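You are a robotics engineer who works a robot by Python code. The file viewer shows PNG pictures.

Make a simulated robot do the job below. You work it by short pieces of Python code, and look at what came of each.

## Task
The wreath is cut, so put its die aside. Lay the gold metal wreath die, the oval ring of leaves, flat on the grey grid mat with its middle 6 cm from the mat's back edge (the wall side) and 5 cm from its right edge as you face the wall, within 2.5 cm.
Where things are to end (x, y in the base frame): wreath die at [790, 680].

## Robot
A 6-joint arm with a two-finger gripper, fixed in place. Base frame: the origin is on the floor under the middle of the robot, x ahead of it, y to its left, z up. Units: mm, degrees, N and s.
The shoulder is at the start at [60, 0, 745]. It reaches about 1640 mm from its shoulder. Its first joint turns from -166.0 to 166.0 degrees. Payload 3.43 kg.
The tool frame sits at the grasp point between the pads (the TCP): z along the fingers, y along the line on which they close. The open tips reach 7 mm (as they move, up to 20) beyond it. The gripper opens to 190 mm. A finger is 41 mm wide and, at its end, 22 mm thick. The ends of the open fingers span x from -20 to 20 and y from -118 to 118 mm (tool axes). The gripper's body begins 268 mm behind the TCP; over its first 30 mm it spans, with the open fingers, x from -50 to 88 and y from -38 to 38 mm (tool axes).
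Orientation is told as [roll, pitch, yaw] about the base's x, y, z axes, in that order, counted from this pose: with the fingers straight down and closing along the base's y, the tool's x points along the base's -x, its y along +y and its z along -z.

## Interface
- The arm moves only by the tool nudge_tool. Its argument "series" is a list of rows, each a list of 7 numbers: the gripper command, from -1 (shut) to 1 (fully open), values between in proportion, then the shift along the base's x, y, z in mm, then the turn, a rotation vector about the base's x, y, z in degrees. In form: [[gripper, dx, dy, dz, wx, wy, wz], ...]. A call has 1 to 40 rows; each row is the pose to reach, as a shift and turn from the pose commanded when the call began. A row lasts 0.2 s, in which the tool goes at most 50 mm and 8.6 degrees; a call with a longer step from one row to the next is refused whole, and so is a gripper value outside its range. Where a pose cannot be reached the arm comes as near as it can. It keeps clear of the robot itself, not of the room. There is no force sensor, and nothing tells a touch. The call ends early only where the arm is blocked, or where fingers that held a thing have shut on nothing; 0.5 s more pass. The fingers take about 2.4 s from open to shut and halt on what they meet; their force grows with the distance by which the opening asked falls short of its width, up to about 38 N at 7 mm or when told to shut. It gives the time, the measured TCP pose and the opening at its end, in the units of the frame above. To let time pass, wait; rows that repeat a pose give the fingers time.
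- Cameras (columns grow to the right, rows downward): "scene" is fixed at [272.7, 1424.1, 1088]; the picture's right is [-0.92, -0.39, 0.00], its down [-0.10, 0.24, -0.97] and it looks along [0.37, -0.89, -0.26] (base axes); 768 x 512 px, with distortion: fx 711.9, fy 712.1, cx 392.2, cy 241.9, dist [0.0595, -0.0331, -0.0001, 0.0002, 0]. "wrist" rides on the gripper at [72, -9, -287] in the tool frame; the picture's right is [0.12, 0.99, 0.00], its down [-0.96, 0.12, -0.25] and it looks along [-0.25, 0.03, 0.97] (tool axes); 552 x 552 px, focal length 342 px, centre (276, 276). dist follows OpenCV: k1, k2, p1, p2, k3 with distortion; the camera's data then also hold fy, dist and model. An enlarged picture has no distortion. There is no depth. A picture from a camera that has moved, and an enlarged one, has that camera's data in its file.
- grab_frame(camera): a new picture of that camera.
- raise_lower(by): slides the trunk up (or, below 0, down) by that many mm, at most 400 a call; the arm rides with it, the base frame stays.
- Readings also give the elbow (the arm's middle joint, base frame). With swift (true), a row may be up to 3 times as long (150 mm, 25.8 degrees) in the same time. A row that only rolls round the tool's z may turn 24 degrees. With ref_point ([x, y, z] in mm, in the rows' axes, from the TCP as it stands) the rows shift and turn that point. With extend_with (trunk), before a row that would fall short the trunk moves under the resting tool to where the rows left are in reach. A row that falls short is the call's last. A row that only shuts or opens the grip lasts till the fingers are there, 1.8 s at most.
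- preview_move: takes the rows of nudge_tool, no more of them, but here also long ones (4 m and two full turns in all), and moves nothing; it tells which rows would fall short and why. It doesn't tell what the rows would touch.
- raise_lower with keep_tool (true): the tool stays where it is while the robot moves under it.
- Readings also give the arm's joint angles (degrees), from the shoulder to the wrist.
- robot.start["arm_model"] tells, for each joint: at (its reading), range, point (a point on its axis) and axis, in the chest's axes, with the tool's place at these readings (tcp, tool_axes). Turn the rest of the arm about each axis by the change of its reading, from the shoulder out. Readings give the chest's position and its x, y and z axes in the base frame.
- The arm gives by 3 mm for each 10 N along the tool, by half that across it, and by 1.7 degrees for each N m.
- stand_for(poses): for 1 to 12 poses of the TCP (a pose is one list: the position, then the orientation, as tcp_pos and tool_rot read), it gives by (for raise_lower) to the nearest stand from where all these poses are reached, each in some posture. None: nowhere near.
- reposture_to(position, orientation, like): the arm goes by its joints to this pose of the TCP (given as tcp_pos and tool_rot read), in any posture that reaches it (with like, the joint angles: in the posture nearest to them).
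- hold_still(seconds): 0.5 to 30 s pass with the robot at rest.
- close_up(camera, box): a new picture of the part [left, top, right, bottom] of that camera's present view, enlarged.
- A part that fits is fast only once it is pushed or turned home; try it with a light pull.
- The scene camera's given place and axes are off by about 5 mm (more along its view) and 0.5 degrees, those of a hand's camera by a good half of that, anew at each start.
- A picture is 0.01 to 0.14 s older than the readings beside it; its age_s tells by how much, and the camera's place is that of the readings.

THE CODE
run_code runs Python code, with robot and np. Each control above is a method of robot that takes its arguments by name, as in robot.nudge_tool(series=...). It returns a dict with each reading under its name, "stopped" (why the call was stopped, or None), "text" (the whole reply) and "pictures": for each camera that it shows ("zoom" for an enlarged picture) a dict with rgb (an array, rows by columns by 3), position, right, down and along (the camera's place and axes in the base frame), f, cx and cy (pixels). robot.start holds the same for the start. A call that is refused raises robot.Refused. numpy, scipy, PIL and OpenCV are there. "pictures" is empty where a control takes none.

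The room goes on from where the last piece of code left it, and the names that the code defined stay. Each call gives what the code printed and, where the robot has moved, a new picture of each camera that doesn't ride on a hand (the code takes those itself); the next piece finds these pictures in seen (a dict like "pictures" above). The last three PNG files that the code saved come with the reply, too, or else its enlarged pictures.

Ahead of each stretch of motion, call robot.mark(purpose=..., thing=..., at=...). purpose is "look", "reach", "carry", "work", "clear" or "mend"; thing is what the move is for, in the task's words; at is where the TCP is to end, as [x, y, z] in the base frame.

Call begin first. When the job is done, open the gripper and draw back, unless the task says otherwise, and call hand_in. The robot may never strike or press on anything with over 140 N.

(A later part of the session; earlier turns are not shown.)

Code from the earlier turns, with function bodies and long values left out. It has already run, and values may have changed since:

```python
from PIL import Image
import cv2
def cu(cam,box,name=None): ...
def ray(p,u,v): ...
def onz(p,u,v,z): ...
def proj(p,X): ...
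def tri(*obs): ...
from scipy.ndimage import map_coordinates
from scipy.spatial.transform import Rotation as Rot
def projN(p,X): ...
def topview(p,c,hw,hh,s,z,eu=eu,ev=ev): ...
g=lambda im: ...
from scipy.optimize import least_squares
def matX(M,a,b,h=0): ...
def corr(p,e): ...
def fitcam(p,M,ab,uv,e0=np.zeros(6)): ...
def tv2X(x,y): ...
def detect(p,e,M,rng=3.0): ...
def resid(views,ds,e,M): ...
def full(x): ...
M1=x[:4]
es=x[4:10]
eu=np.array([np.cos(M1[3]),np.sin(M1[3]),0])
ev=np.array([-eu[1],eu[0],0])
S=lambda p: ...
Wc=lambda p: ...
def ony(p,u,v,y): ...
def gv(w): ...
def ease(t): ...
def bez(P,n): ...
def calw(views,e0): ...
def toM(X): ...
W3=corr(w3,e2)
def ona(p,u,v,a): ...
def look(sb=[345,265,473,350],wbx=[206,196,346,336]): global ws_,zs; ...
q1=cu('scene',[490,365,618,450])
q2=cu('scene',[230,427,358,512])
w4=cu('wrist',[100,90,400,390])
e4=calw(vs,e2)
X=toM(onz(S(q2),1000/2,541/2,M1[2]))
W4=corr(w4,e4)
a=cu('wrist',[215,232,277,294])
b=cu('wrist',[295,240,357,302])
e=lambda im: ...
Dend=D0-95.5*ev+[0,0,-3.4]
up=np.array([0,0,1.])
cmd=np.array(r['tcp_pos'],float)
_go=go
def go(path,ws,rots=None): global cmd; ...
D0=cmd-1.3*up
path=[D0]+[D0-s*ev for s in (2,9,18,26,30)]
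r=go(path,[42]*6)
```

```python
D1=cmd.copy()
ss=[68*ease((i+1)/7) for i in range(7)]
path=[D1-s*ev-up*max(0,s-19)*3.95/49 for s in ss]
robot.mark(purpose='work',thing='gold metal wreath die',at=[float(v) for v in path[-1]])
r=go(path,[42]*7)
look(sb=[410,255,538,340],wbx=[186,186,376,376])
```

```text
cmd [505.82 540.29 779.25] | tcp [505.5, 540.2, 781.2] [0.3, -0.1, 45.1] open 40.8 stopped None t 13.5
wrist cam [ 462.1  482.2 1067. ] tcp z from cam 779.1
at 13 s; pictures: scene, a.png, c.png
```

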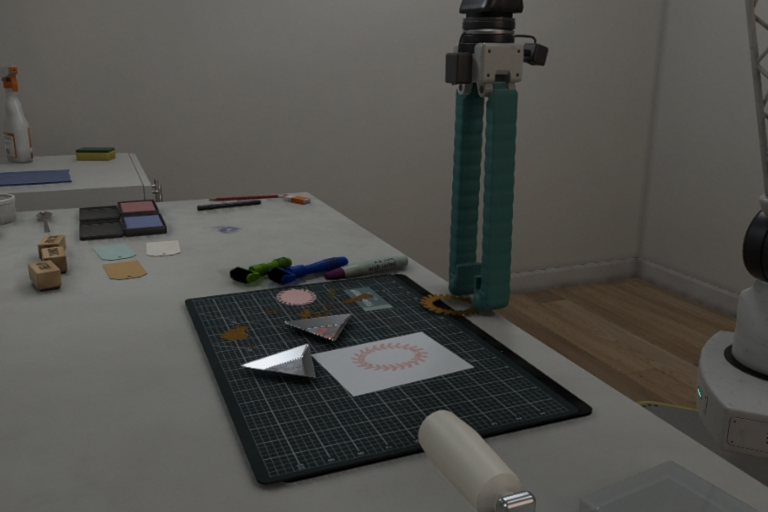

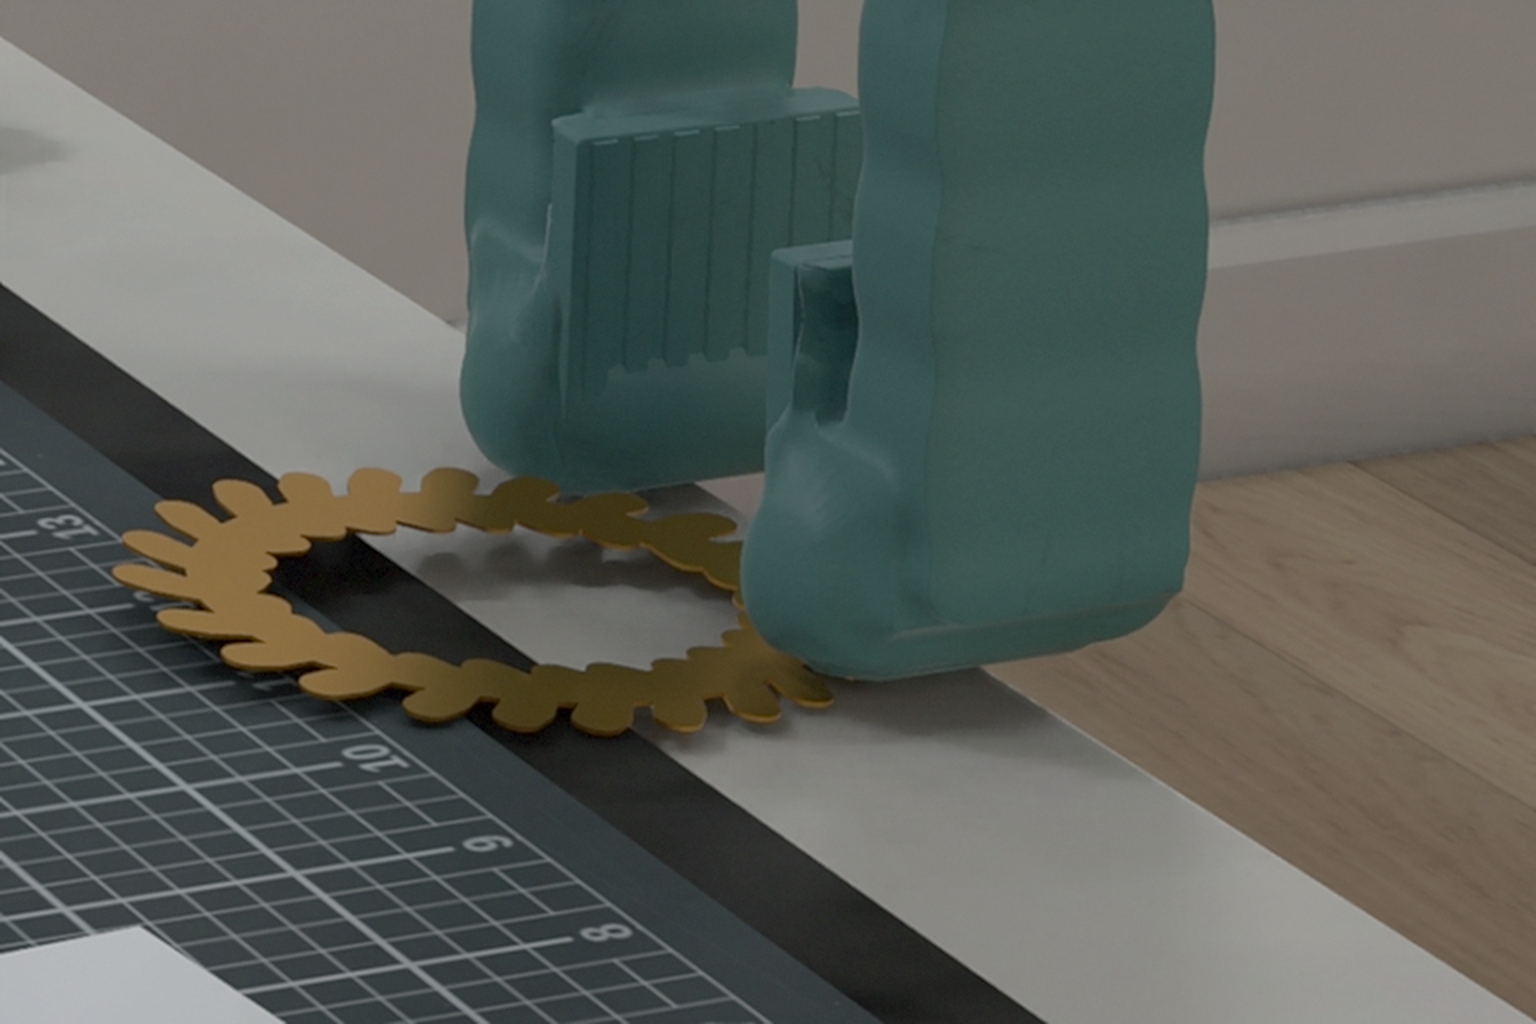

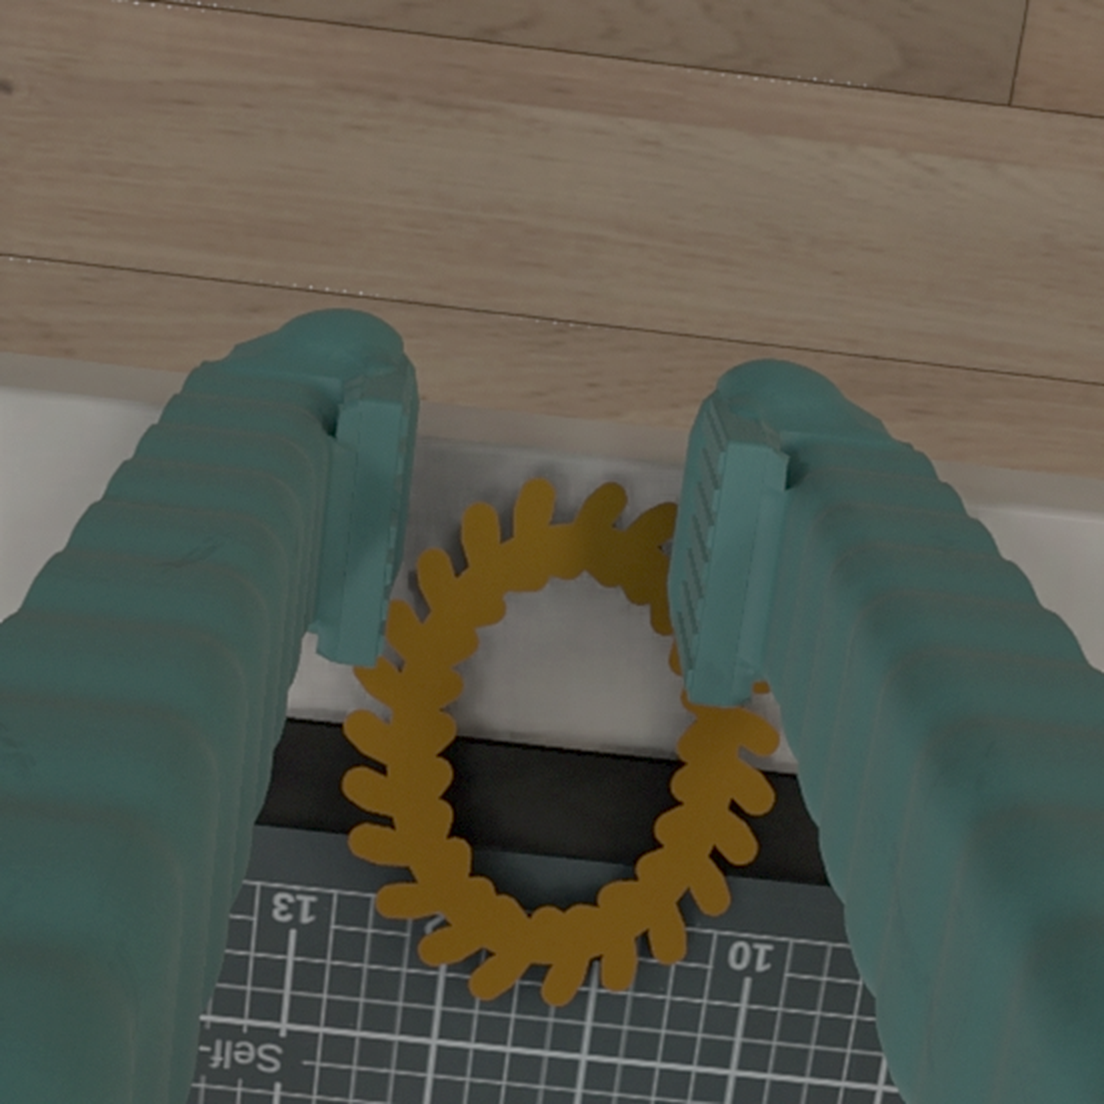

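```python
from scipy.ndimage import gaussian_filter, distance_transform_edt
def gold(im):
    im=gaussian_filter(im.astype(float),(0.8,0.8,0));R_,G_,B_=im[...,0],im[...,1],im[...,2]
    return (R_-B_)/(R_+B_+8)
tv=topview(W3,matX(M1,-6.6,27),50,50,10,M1[2]+0.7,eu,ev)
m=(gold(tv)>0.42).astype(np.uint8)
cs,_=cv2.findContours(m,cv2.RETR_LIST,cv2.CHAIN_APPROX_NONE)
cs=sorted(cs,key=len)[-2:]
OUT=np.concatenate([c[::4,0,:] for c in cs]).astype(float);OUT=np.c_[OUT[:,0]/10-50,50-OUT[:,1]/10,np.zeros(len(OUT))]
nlab,lab=cv2.connectedComponents(m);k=np.argmax(np.bincount(lab.ravel())[1:])+1
yy,xx=np.nonzero(lab==k);print('centroid',xx.mean()/10-50,50-yy.mean()/10,'area',len(xx)/100,OUT.min(0),OUT.max(0))
BM=np.stack([eu,ev,up],1)
def dieM(x): return Rot.from_euler('zyx',[x[5],x[4],x[3]],degrees=True).apply(OUT)+x[:3]
def fitdie(views,x0,thr=(0.42,0.3),save='d.png'):
    sds=[]
    for p,t in zip(views,thr):
        mm=gold(p['rgb'])>t; sds.append(gaussian_filter(distance_transform_edt(~mm)-distance_transform_edt(mm),0.7))
    def res(x):
        X=dieM(x)@BM.T+M1[:3];o=[]
        for p,sd_ in zip(views,sds):
            u,v=projN(p,X);o.append(map_coordinates(sd_,[v,u],order=1,mode='nearest'))
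        return np.concatenate(o)
    x=np.array(x0,float)
    for fs in(6,2,1): x=least_squares(res,x,loss='cauchy',f_scale=fs,diff_step=None,x_scale=1,jac='3-point').x
    ims=[]
    for p in views:
        im=cv2.resize(g(p['rgb']),None,fx=1.25,fy=1.25);u,v=projN(p,dieM(x)@BM.T+M1[:3])
        for a,b in zip(u,v): cv2.circle(im,(int(a*1.25),int(b*1.25)),0,(255,0,255),-1)
        ims.append(im[:640])
    Image.fromarray(np.hstack(ims)).save(save)
    print('die pose (a,b,top z, rx,ry,rz)',x,'median res',np.median(np.abs(res(x))));return x
def wcal(e0):
    vs=[cu('wrist',b) for b in([190,330,370,510],[380,280,552,452],[100,270,220,390],[200,420,332,552])]
    return calw(vs,e0)
# finger-centre point in wrist camera axes, from the hover triangulation (tips' level, 14.8 above the mat)
Rc=np.stack([W3['right'],W3['down'],W3['along']]);FC=Rc@(matX(M1,-10.5,30.7,14.0)-W3['position'])
def tipM(Wp): return toM(Wp['position']+np.stack([Wp['right'],Wp['down'],Wp['along']]).T@FC)
e5=wcal(e4);W5=corr(ws_,e5)
print('tips on die earlier',tipM(W4),'now',tipM(W5),'cmd',toM(cmd))
xd=fitdie([W5,S(zs)],[-14,-29,-0.8,4.6,0,0])
```

```text
centroid 0.49102241615987907 -0.2255182251125376 area 2607.94 [-35.1 -44.    0. ] [35.9 43.8  0. ]
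cal [21, 9, 0, 19] [ 2.47  2.86  1.28  0.15  0.15 -0.05] 0.12065775449689123
tips on die earlier [-7.42 26.23  1.01] now [ -7.17 -71.97  -3.41] cmd [ -2.27 -75.6   12.97]
die pose (a,b,top z, rx,ry,rz) [-15.41 -29.8    0.78   6.07  -5.39   0.96] median res 1.8150023340679828
at 13 s; pictures: d.png
```

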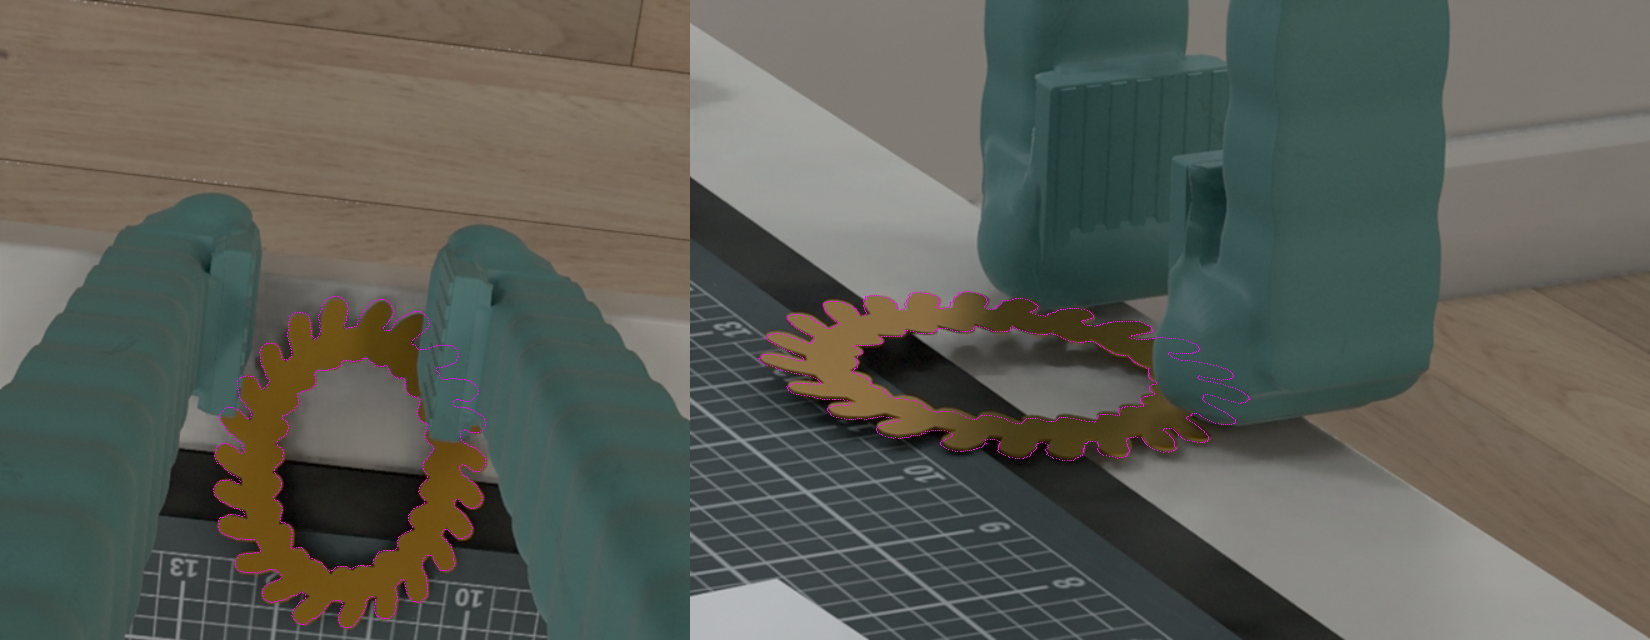

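```python
OFF=np.array([-4.7,4.2])
def cm(a,b,z): # command pose for finger centre (a,b) and tip height z over the grey mat
    X=matX(M1,a-OFF[0],b-OFF[1]);X[2]=784.6+z;return X
P=cm(-15,-48.2,-6.0)
robot.mark(purpose='reach',thing='gold metal wreath die',at=[float(v) for v in P])
path=[cmd+4*up,cm(-8,-70,2),cm(-10,-64,4),cm(-13,-56,4),cm(-15,-50,3),cm(-15,-48.2,0),cm(-15,-48.2,-4),P,P,P,P]
r=go(path,[42,56,71,84,84,84,84,80,72,66,61.5])
look(sb=[400,255,528,340],wbx=[196,206,366,376])
e6=wcal(e5);W6=corr(ws_,e6);print('tips',tipM(W6))
xd=fitdie([W6,S(zs)],[-15,-29.8,-0.8,4.6,0,0])
```

```text
cmd [516.51 562.39 778.6 ] | tcp [518.2, 562.9, 780.3] [0.3, 0.3, 45.1] open 61.8 stopped None t 16.5
wrist cam [ 475.   506.1 1066.9] tcp z from cam 779.0000000000001
cal [23, 10, 0, 17] [ 3.17  2.94  1.68  0.24  0.14 -0.06] 0.10295252699412304
tips [-14.55 -47.8   -3.64]
die pose (a,b,top z, rx,ry,rz) [-15.57 -29.6   -0.91   5.14  -1.71   0.7 ] median res 2.001477665754151
at 17 s; pictures: scene, a.png, c.png, d.png
```

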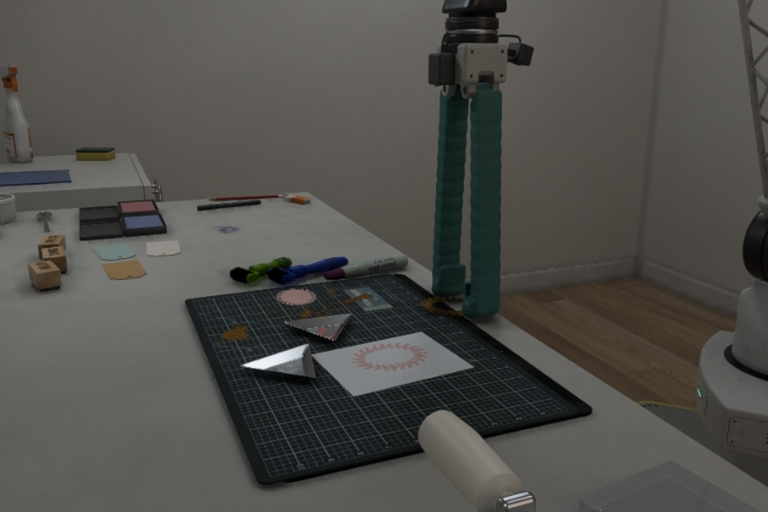

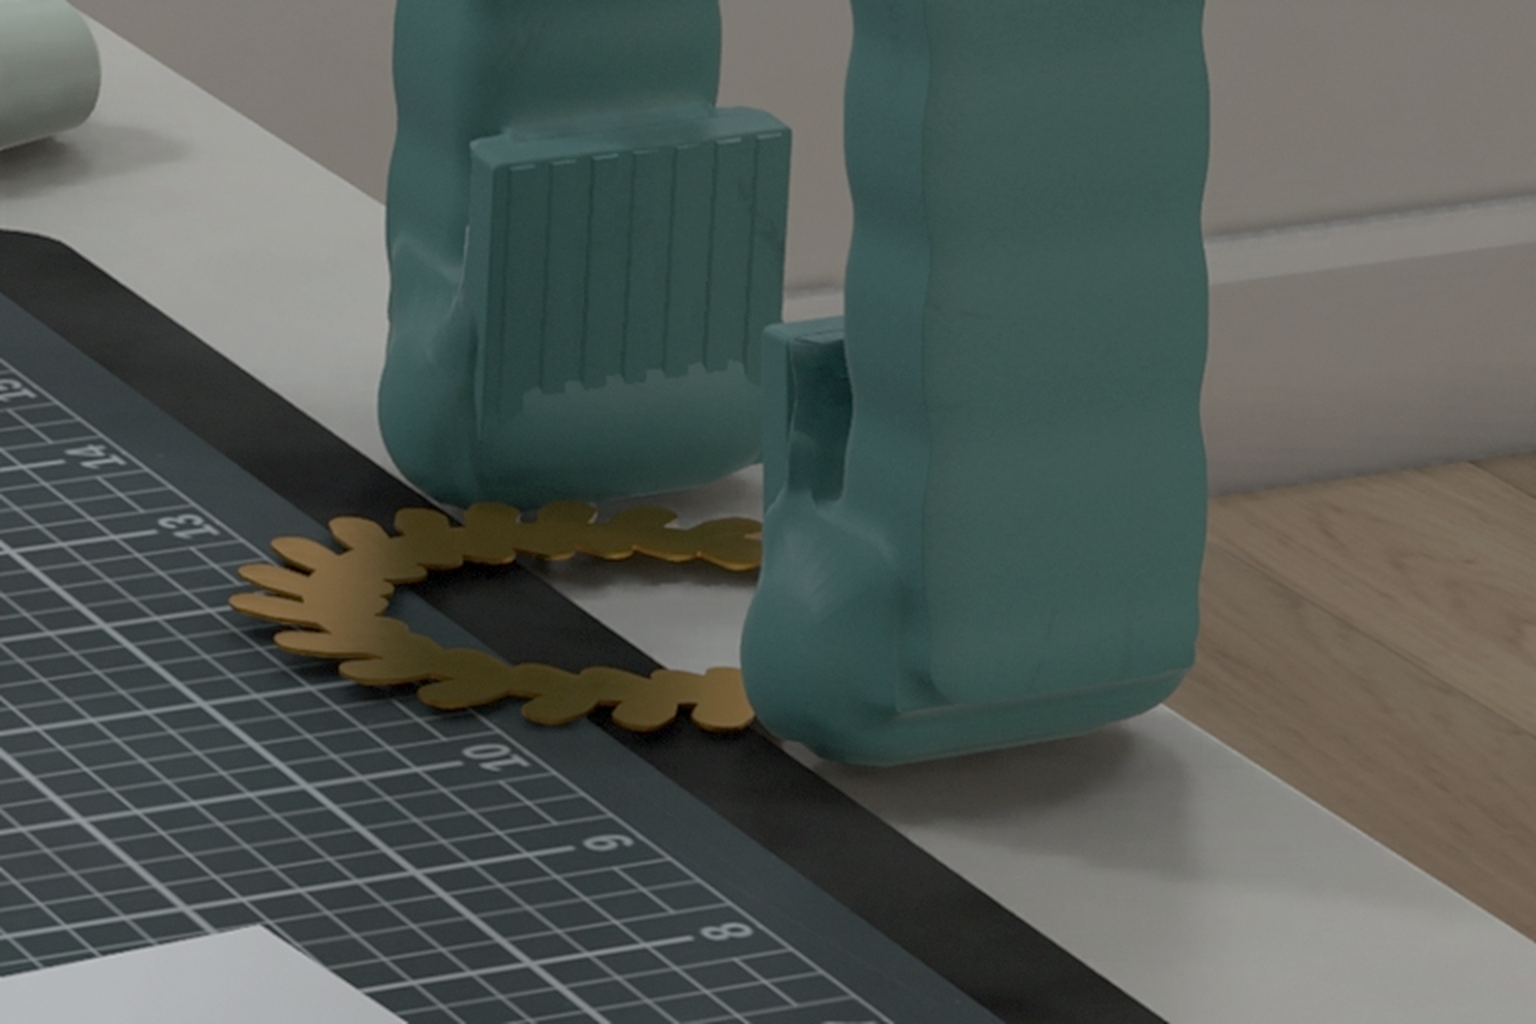

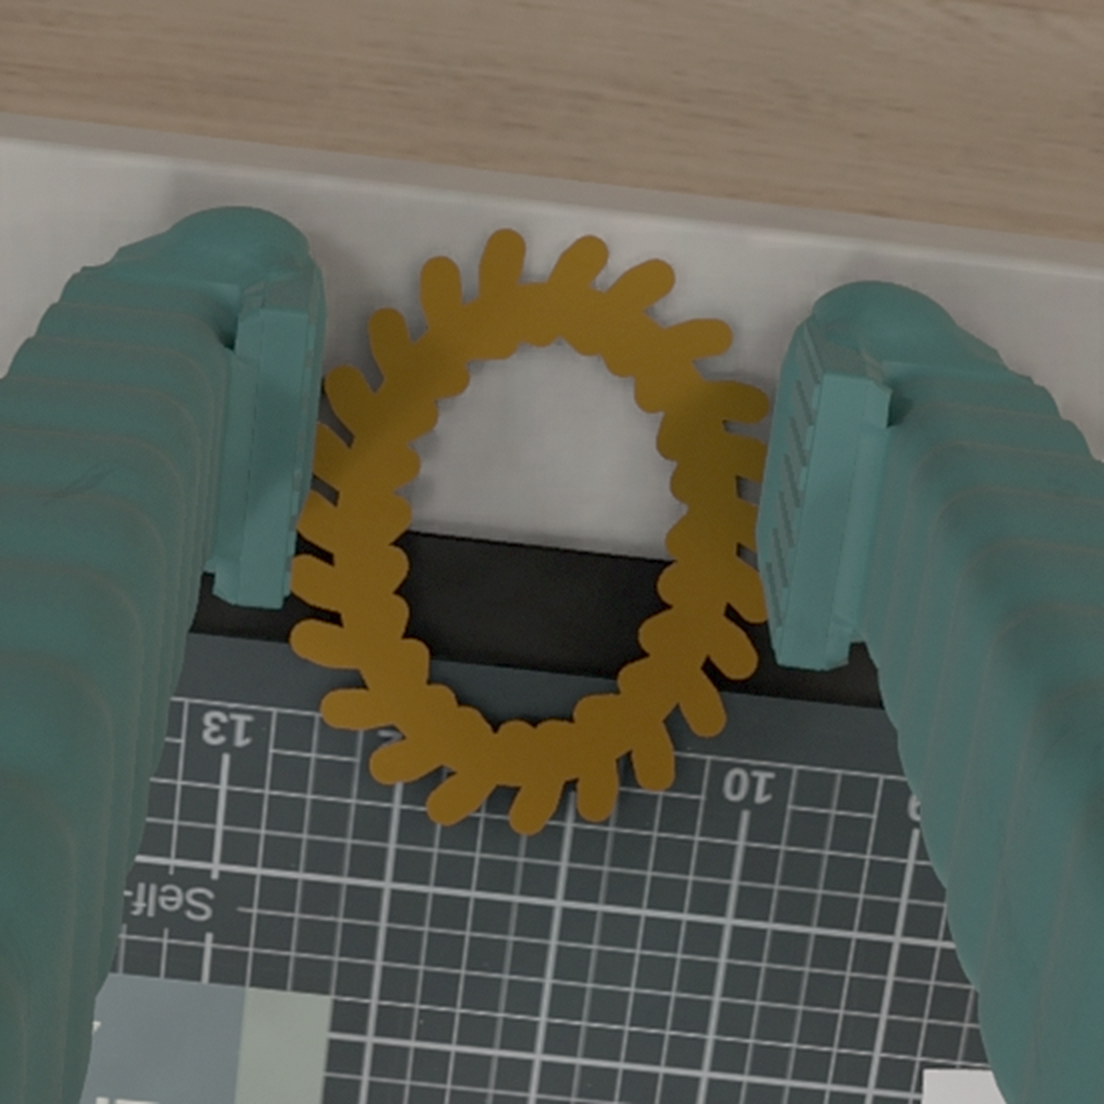

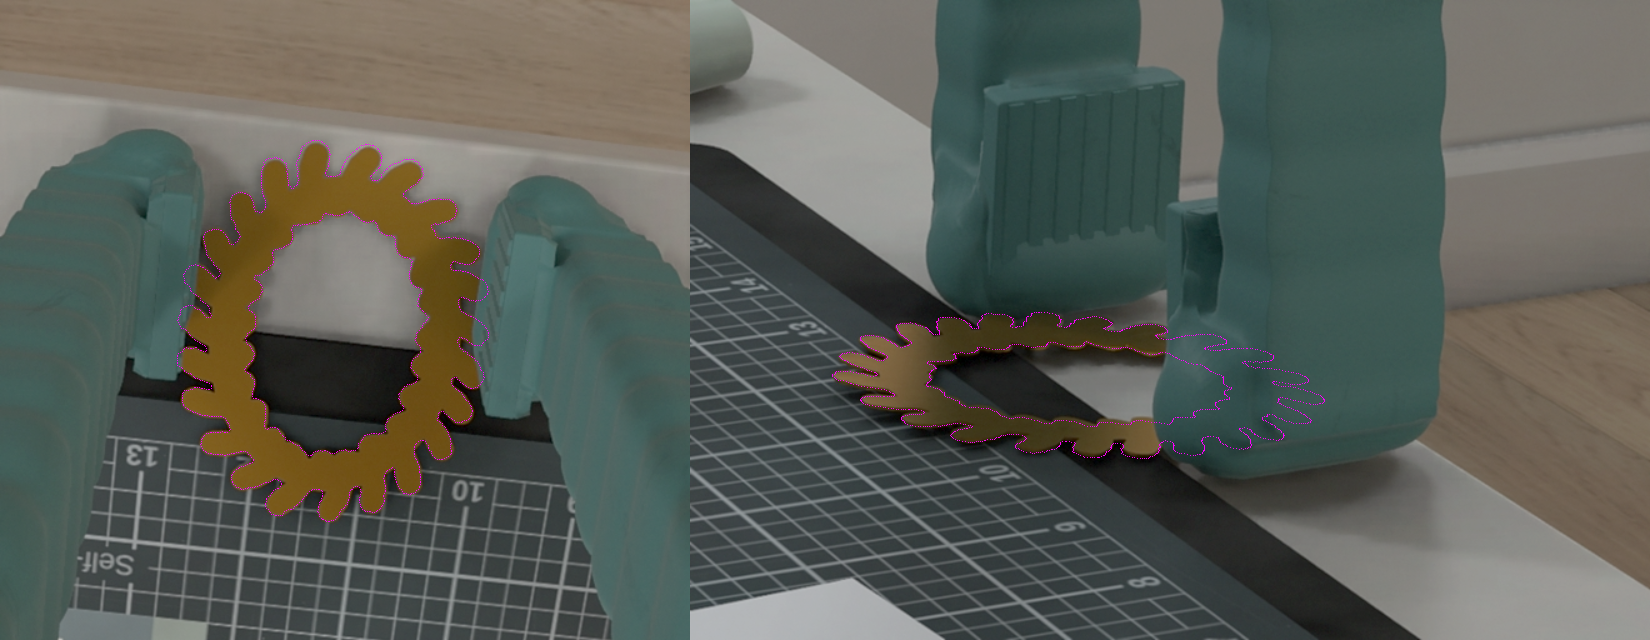

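```python
D2=cmd.copy()
ss=[38*ease((i+1)/6) for i in range(6)]
path=[D2-s*ev-up*s*0.9/38 for s in ss]
robot.mark(purpose='work',thing='gold metal wreath die',at=[float(v) for v in path[-1]])
r=go(path,[61.5,61.5,61.5,58,58,58])
look(sb=[410,255,538,340],wbx=[196,206,366,376])
e7=wcal(e6);W7=corr(ws_,e7);print('tips',tipM(W7))
```

```text
cmd [489.68 535.47 777.7 ] | tcp [490.8, 536.3, 779.3] [0.1, 0.0, 45.2] open 58.1 stopped None t 18.1
wrist cam [ 445.3  479.  1066.3] tcp z from cam 778.4
cal [19, 5, 0, 20] [3.53 3.29 0.89 0.33 0.08 0.02] 0.12236567595901014
tips [-15.34 -85.47  -4.63]
at 18 s; pictures: scene, a.png, c.png
```

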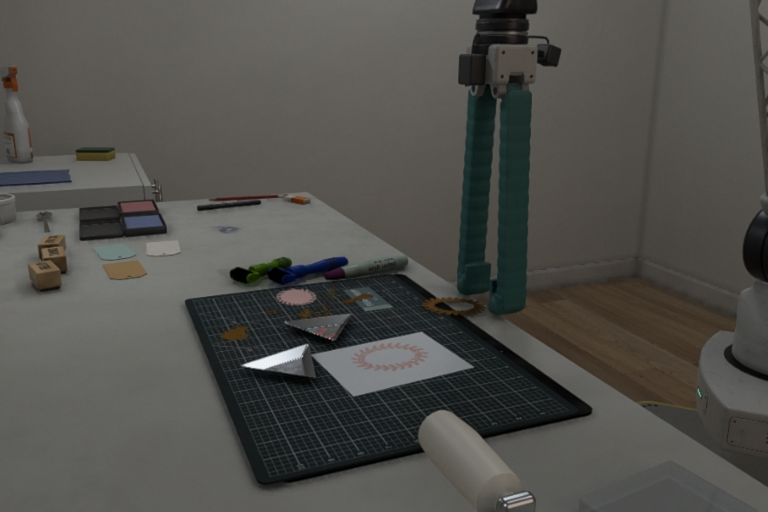

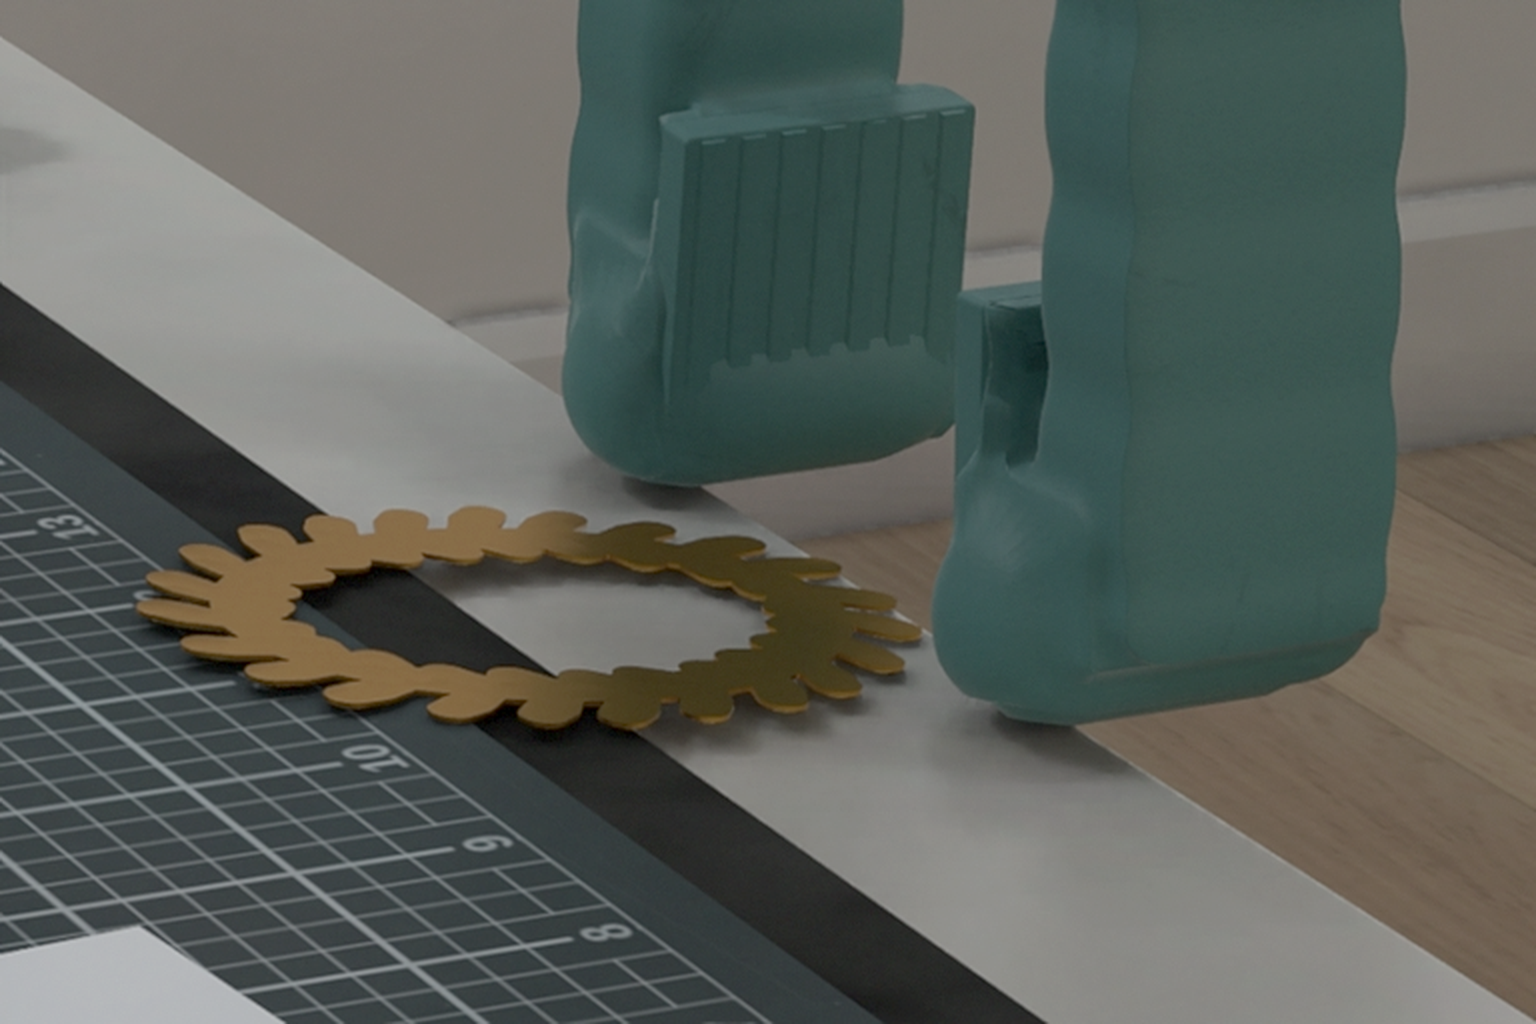

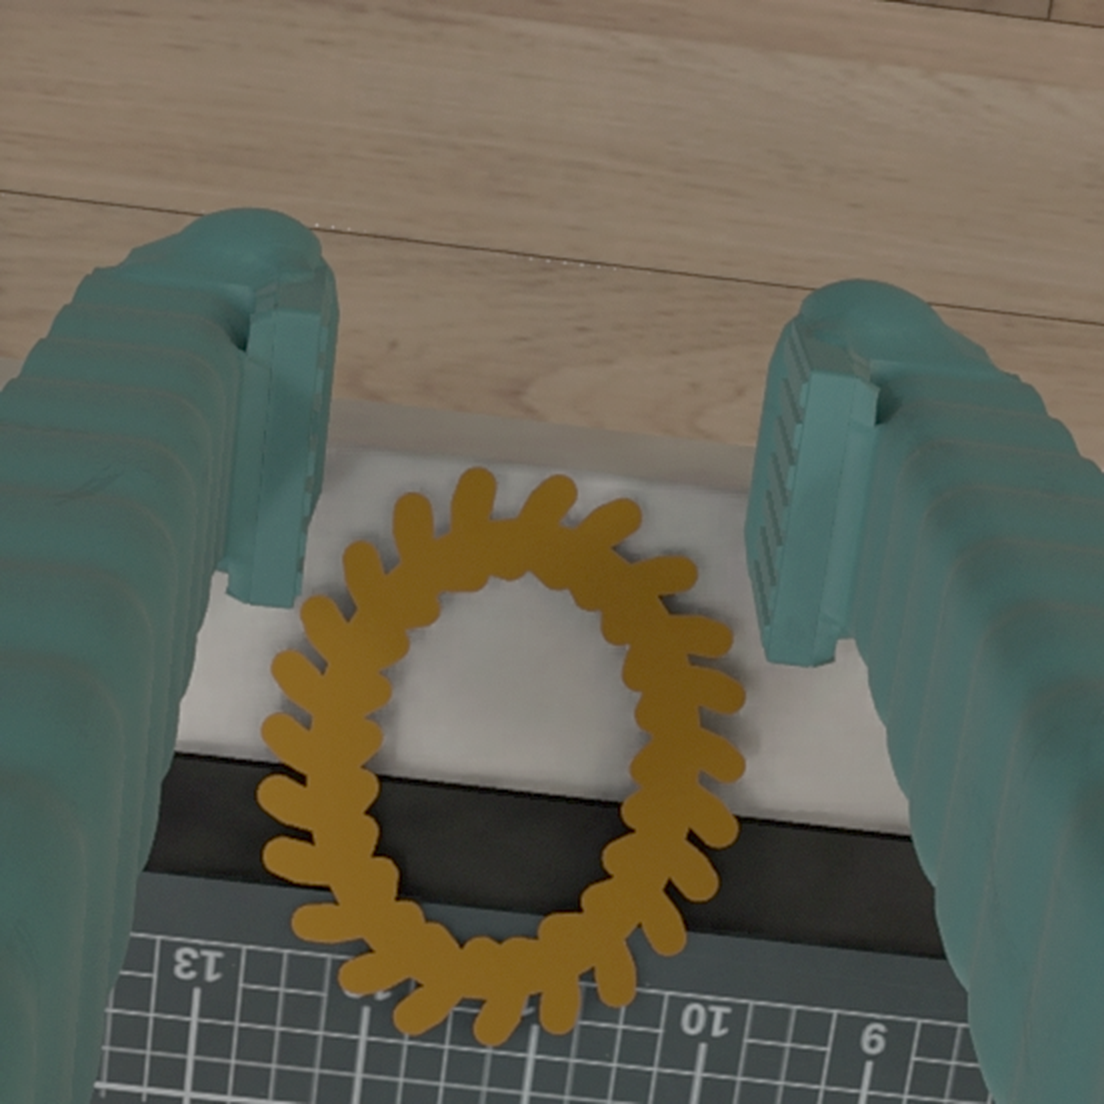

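```python
xd=fitdie([W7,S(zs)],[-15,-32.5,-0.9,4.4,0,0])
A0=xd[0]+0.4
TH=8.0
def zsph(bs):
    d=-10.7-bs
    return 0 if d<0 else -min(2,11-np.sqrt(max(0,121-d*d)))
start=cm(A0,31,2.2)
arc=bez([cmd,cmd+30*up,cm(A0,36,30),start],8)
bs=[28,23,17,11,5,0,-4,-8,-11,-12.5]
push=[cm(A0,b,zsph(b-11.3-1)+0.9) for b in bs]
path=list(arc)+push
rots=[TH*ease(min(1,(i+1)/6))*eu for i in range(len(path))]
ws=[58,48,36,24,21,21,21,21]+[21]*len(push)
for p in path[:8]: print(toM(p)+[*OFF,-18.3])
robot.mark(purpose='work',thing='gold metal wreath die',at=[float(v) for v in path[-1]])
r=go(path,ws,rots)
look(sb=[410,255,538,340],wbx=[186,136,376,326])
```

```text
die pose (a,b,top z, rx,ry,rz) [-15.95 -32.9   -1.52   4.08  -0.43  -0.02] median res 1.445719550196712
[-15.01 -84.73  -1.34]
[-15.06 -73.24   8.4 ]
[-15.15 -52.87  15.43]
[-15.26 -28.42  19.15]
[-15.38  -3.68  19.45]
[-15.48  17.58  15.95]
[-15.54  30.12   7.83]
[-15.55  31.     2.22]
cmd [541.32 588.06 783.5 ] | tcp [542.9, 587.8, 785.1] [0.2, -8.0, 45.3] open 20.9 stopped None t 22.1
wrist cam [ 469.9  503.8 1059.3] tcp z from cam 771.4
at 22 s; pictures: scene, d.png, a.png, c.png
```

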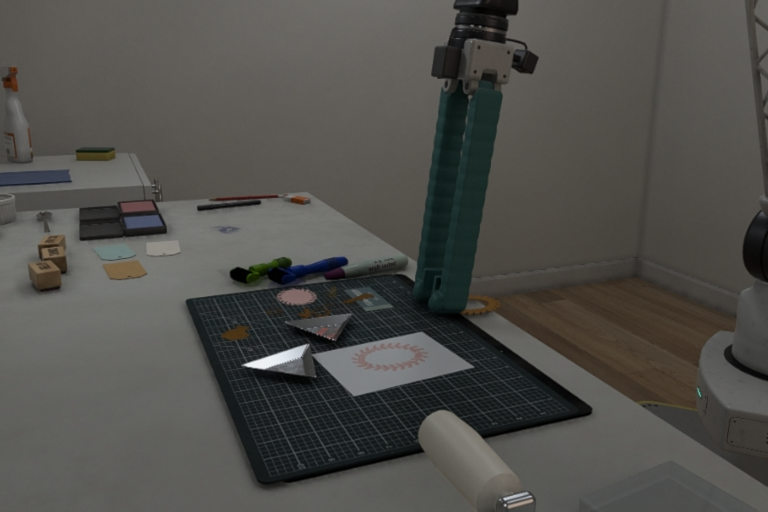

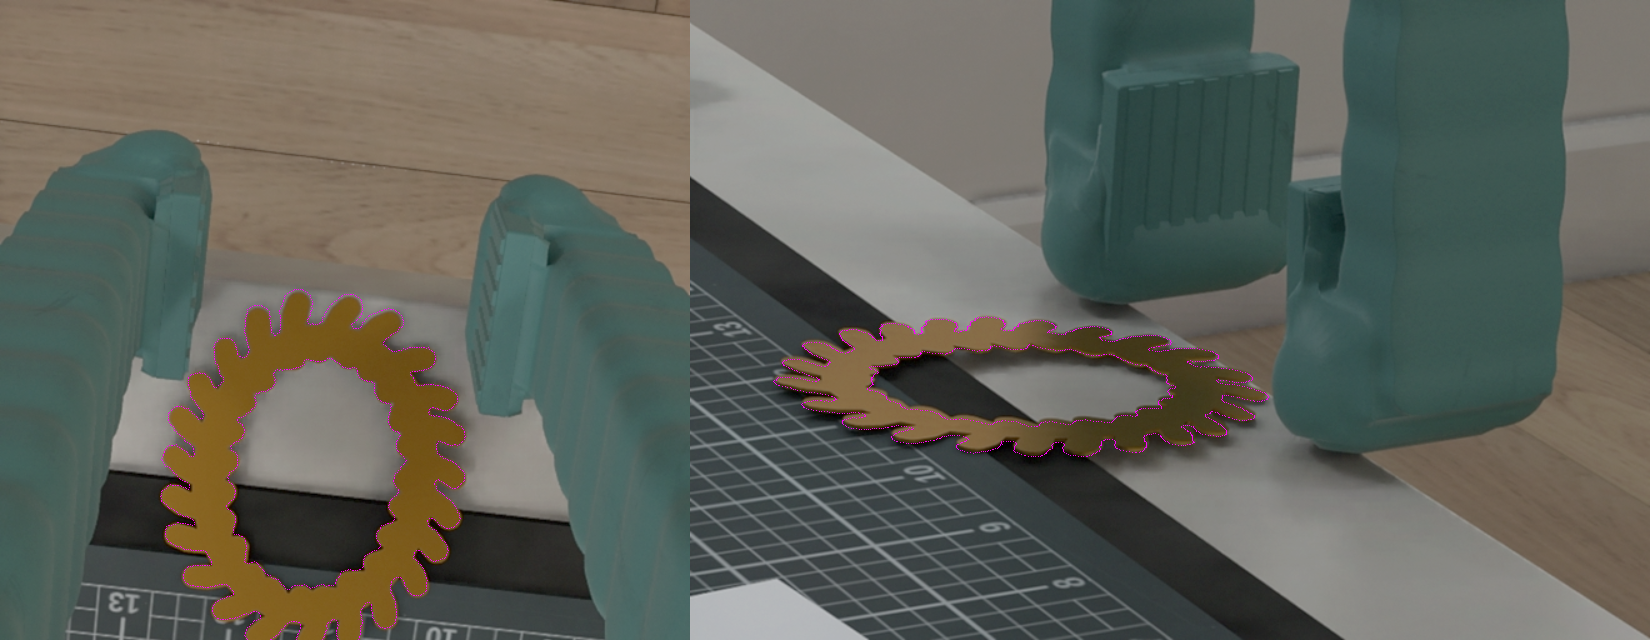

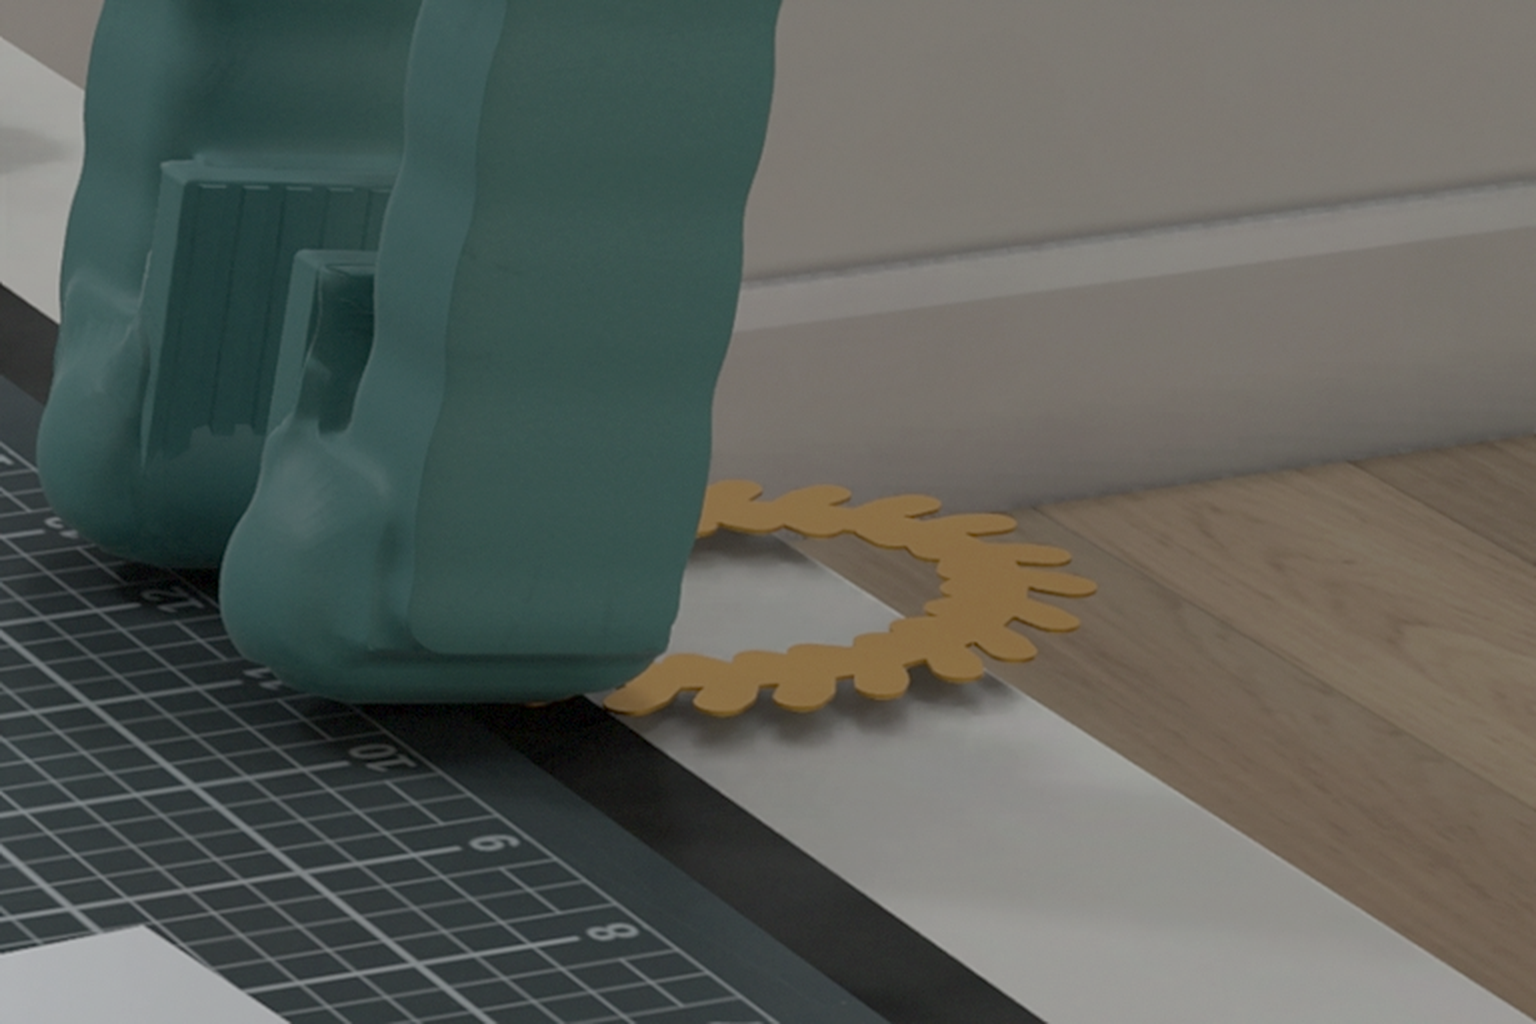

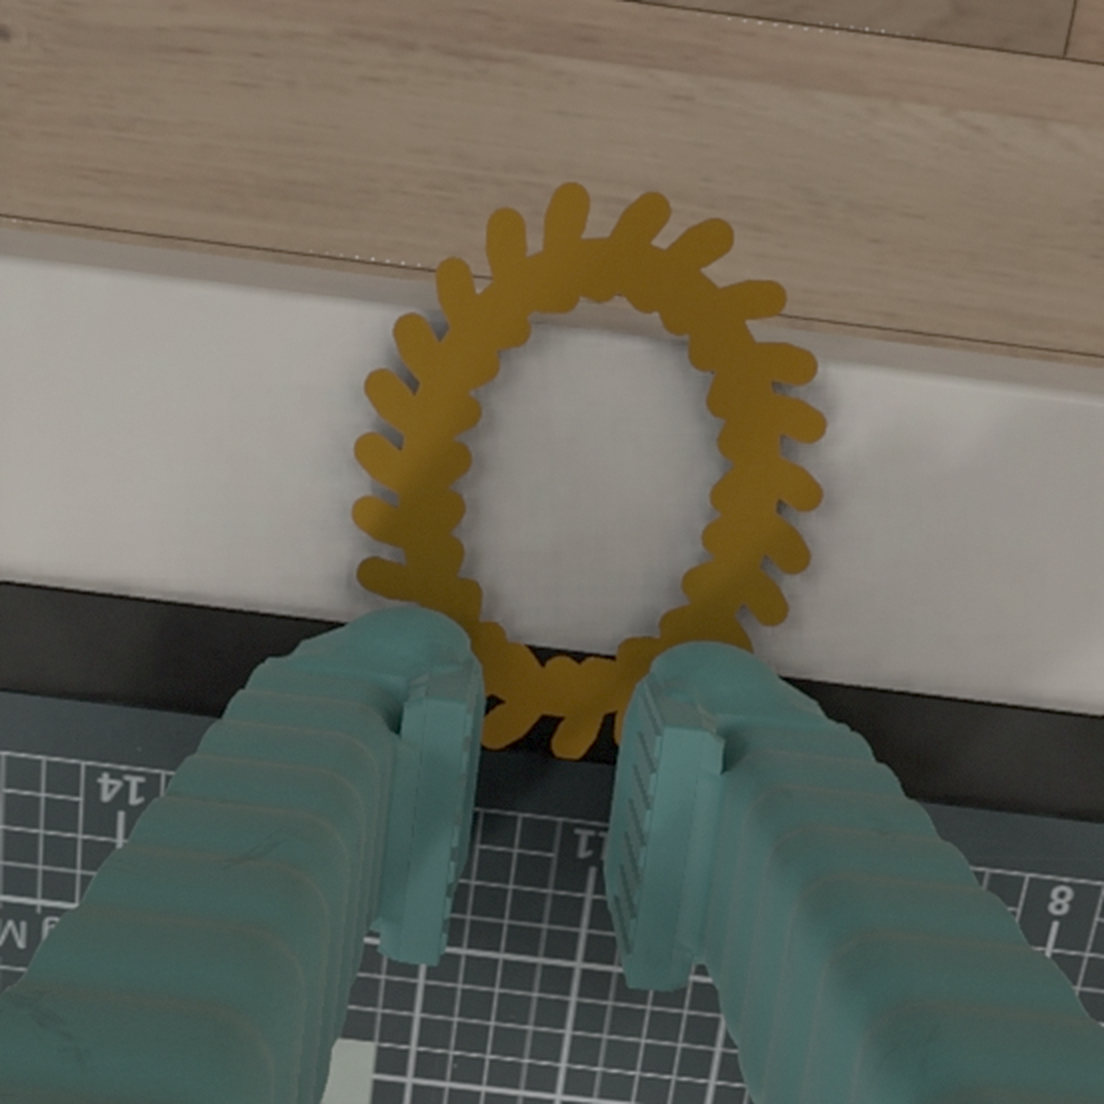

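```python
e8=wcal(e7);W8=corr(ws_,e8);print('tips',tipM(W8))
xd=fitdie([W8,S(zs)],[-17,-58,-1.3,0,0,0])
d=detect(zs,es,M1);print('mat check',len(d),np.abs(resid([zs],[d],es,M1)).max())
def edge_b():
    out=[]
    for p,pts in [(W8,[(100,263),(600,330),(1000,384)])]:
        for u,v in pts: out.append(toM(onz(p,u/2,v/2,M1[2]-5)))
    return np.array(out)
print(edge_b())
# table-edge brightness profile in the wrist view
bb=np.arange(-84,-68,0.5)
u,v=projN(W8,matX(M1,np.arange(35,60)[None,:]+0*bb[:,None],bb[:,None]+0*np.arange(25)[None,:],-5))
print(np.c_[bb,map_coordinates(ws_['rgb'].astype(float).mean(2),[v,u],order=1).mean(1)].T)
print(toM(onz(W8,100/2,594/2,M1[2]-2)),toM(onz(W8,1000/2,703/2,M1[2]-2)))
```

```text
cal [23, 19, 4, 13] [5.09 3.55 1.03 0.23 0.14 0.01] 0.12441280789010453
tips [-15.74  -7.97   1.26]
die pose (a,b,top z, rx,ry,rz) [-16.61 -53.55  -1.65  -0.23  -0.39  -0.73] median res 1.987887211798526
mat check 3 3.102278306199196
[[ 58.83 -76.56  -5.  ]
 [-15.07 -76.17  -5.  ]
 [-75.3  -75.79  -5.  ]]
[[-84.   -83.5  -83.   -82.5  -82.   -81.5  -81.   -80.5  -80.   -79.5
  -79.   -78.5  -78.   -77.5  -77.   -76.5  -76.   -75.5  -75.   -74.5
  -74.   -73.5  -73.   -72.5  -72.   -71.5  -71.   -70.5  -70.   -69.5
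  -69.   -68.5 ]
 [ 79.52  78.06  77.8   77.29  68.77  49.97  73.43  72.91  77.08  87.11
   86.64  86.32  85.77  86.03  86.25  86.93  98.33 110.13 120.86 127.19
  127.4  127.47 127.48 127.58 127.63 128.05 127.79 128.   127.93 127.76
  128.   127.78]]
[ 56.09 -27.28  -2.  ] [-85.22 -27.43  -2.  ]
at 22 s; pictures: d.png
```

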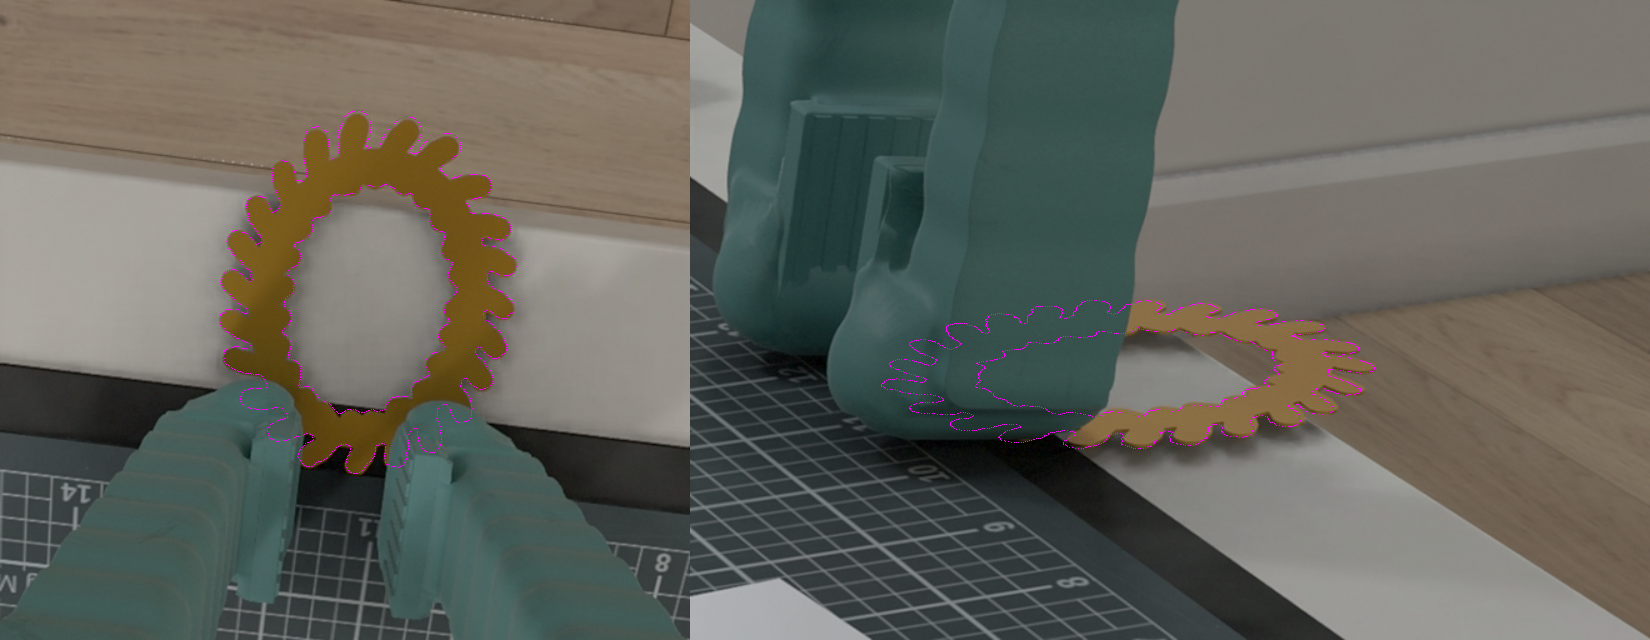

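```python
D3=cmd.copy()
path=[D3-s*ev+0.15*up for s in (2.5,7,11.5,14.5)]
robot.mark(purpose='work',thing='gold metal wreath die',at=[float(v) for v in path[-1]])
r=go(path,[21]*4)
look(sb=[410,255,538,340],wbx=[186,136,376,326])
def matshift():
    vs=[cu('scene',b) for b in([180,275,340,382],[220,370,400,490],[400,340,580,460],[300,270,440,363])]
    ds=[detect(p,es,M1) for p in vs]
    x=least_squares(lambda x:resid(vs,ds,es,M1+[x[0],x[1],0,x[2]/300]),np.zeros(3),loss='soft_l1').x
    print('mat shift a,b',x[:2]@eu[:2],x[:2]@ev[:2],'deg',np.degrees(x[2]/300));return M1+[x[0],x[1],0,x[2]/300]
Mn=matshift()
def wcal(e0,M=None):
    M=Mn if M is None else M
    vs=[cu('wrist',b) for b in([190,330,370,510],[380,280,552,452],[100,270,220,390],[200,420,332,552])]
    e=e0.copy()
    for it in range(2):
        ds=[detect(p,e,M) for p in vs]
        e=least_squares(lambda e:np.r_[resid(vs,ds,e,M)/0.3,e[:3]/5,e[3:]/0.5],e,loss='soft_l1',f_scale=2).x
    print('cal',[len(d) for d in ds],e,resid(vs,ds,e,M).std());return e
e9=wcal(e7);W9=corr(ws_,e9);print('tips',tipM(W9))
xd=fitdie([W9,S(zs)],[-17,-67,-3.7,3.5,0,0])
```

```text
cmd [531.08 577.79 783.65] | tcp [531.4, 577.9, 784.5] [0.0, -8.0, 45.4] open 20.9 stopped None t 23.2
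wrist cam [ 460.   492.5 1057.9] tcp z from cam 770.0000000000001
mat shift a,b 0.10745684495707813 -0.8449734160718136 deg -0.07983925719987192
cal [26, 19, 3, 15] [3.12 3.83 1.94 0.26 0.08 0.03] 0.11584242886480485
tips [-15.54 -23.96   0.8 ]
die pose (a,b,top z, rx,ry,rz) [-18.67 -57.64 -10.61  -0.54  23.49  16.85] median res 4.262722281193098
at 23 s; pictures: scene, a.png, c.png, d.png
```

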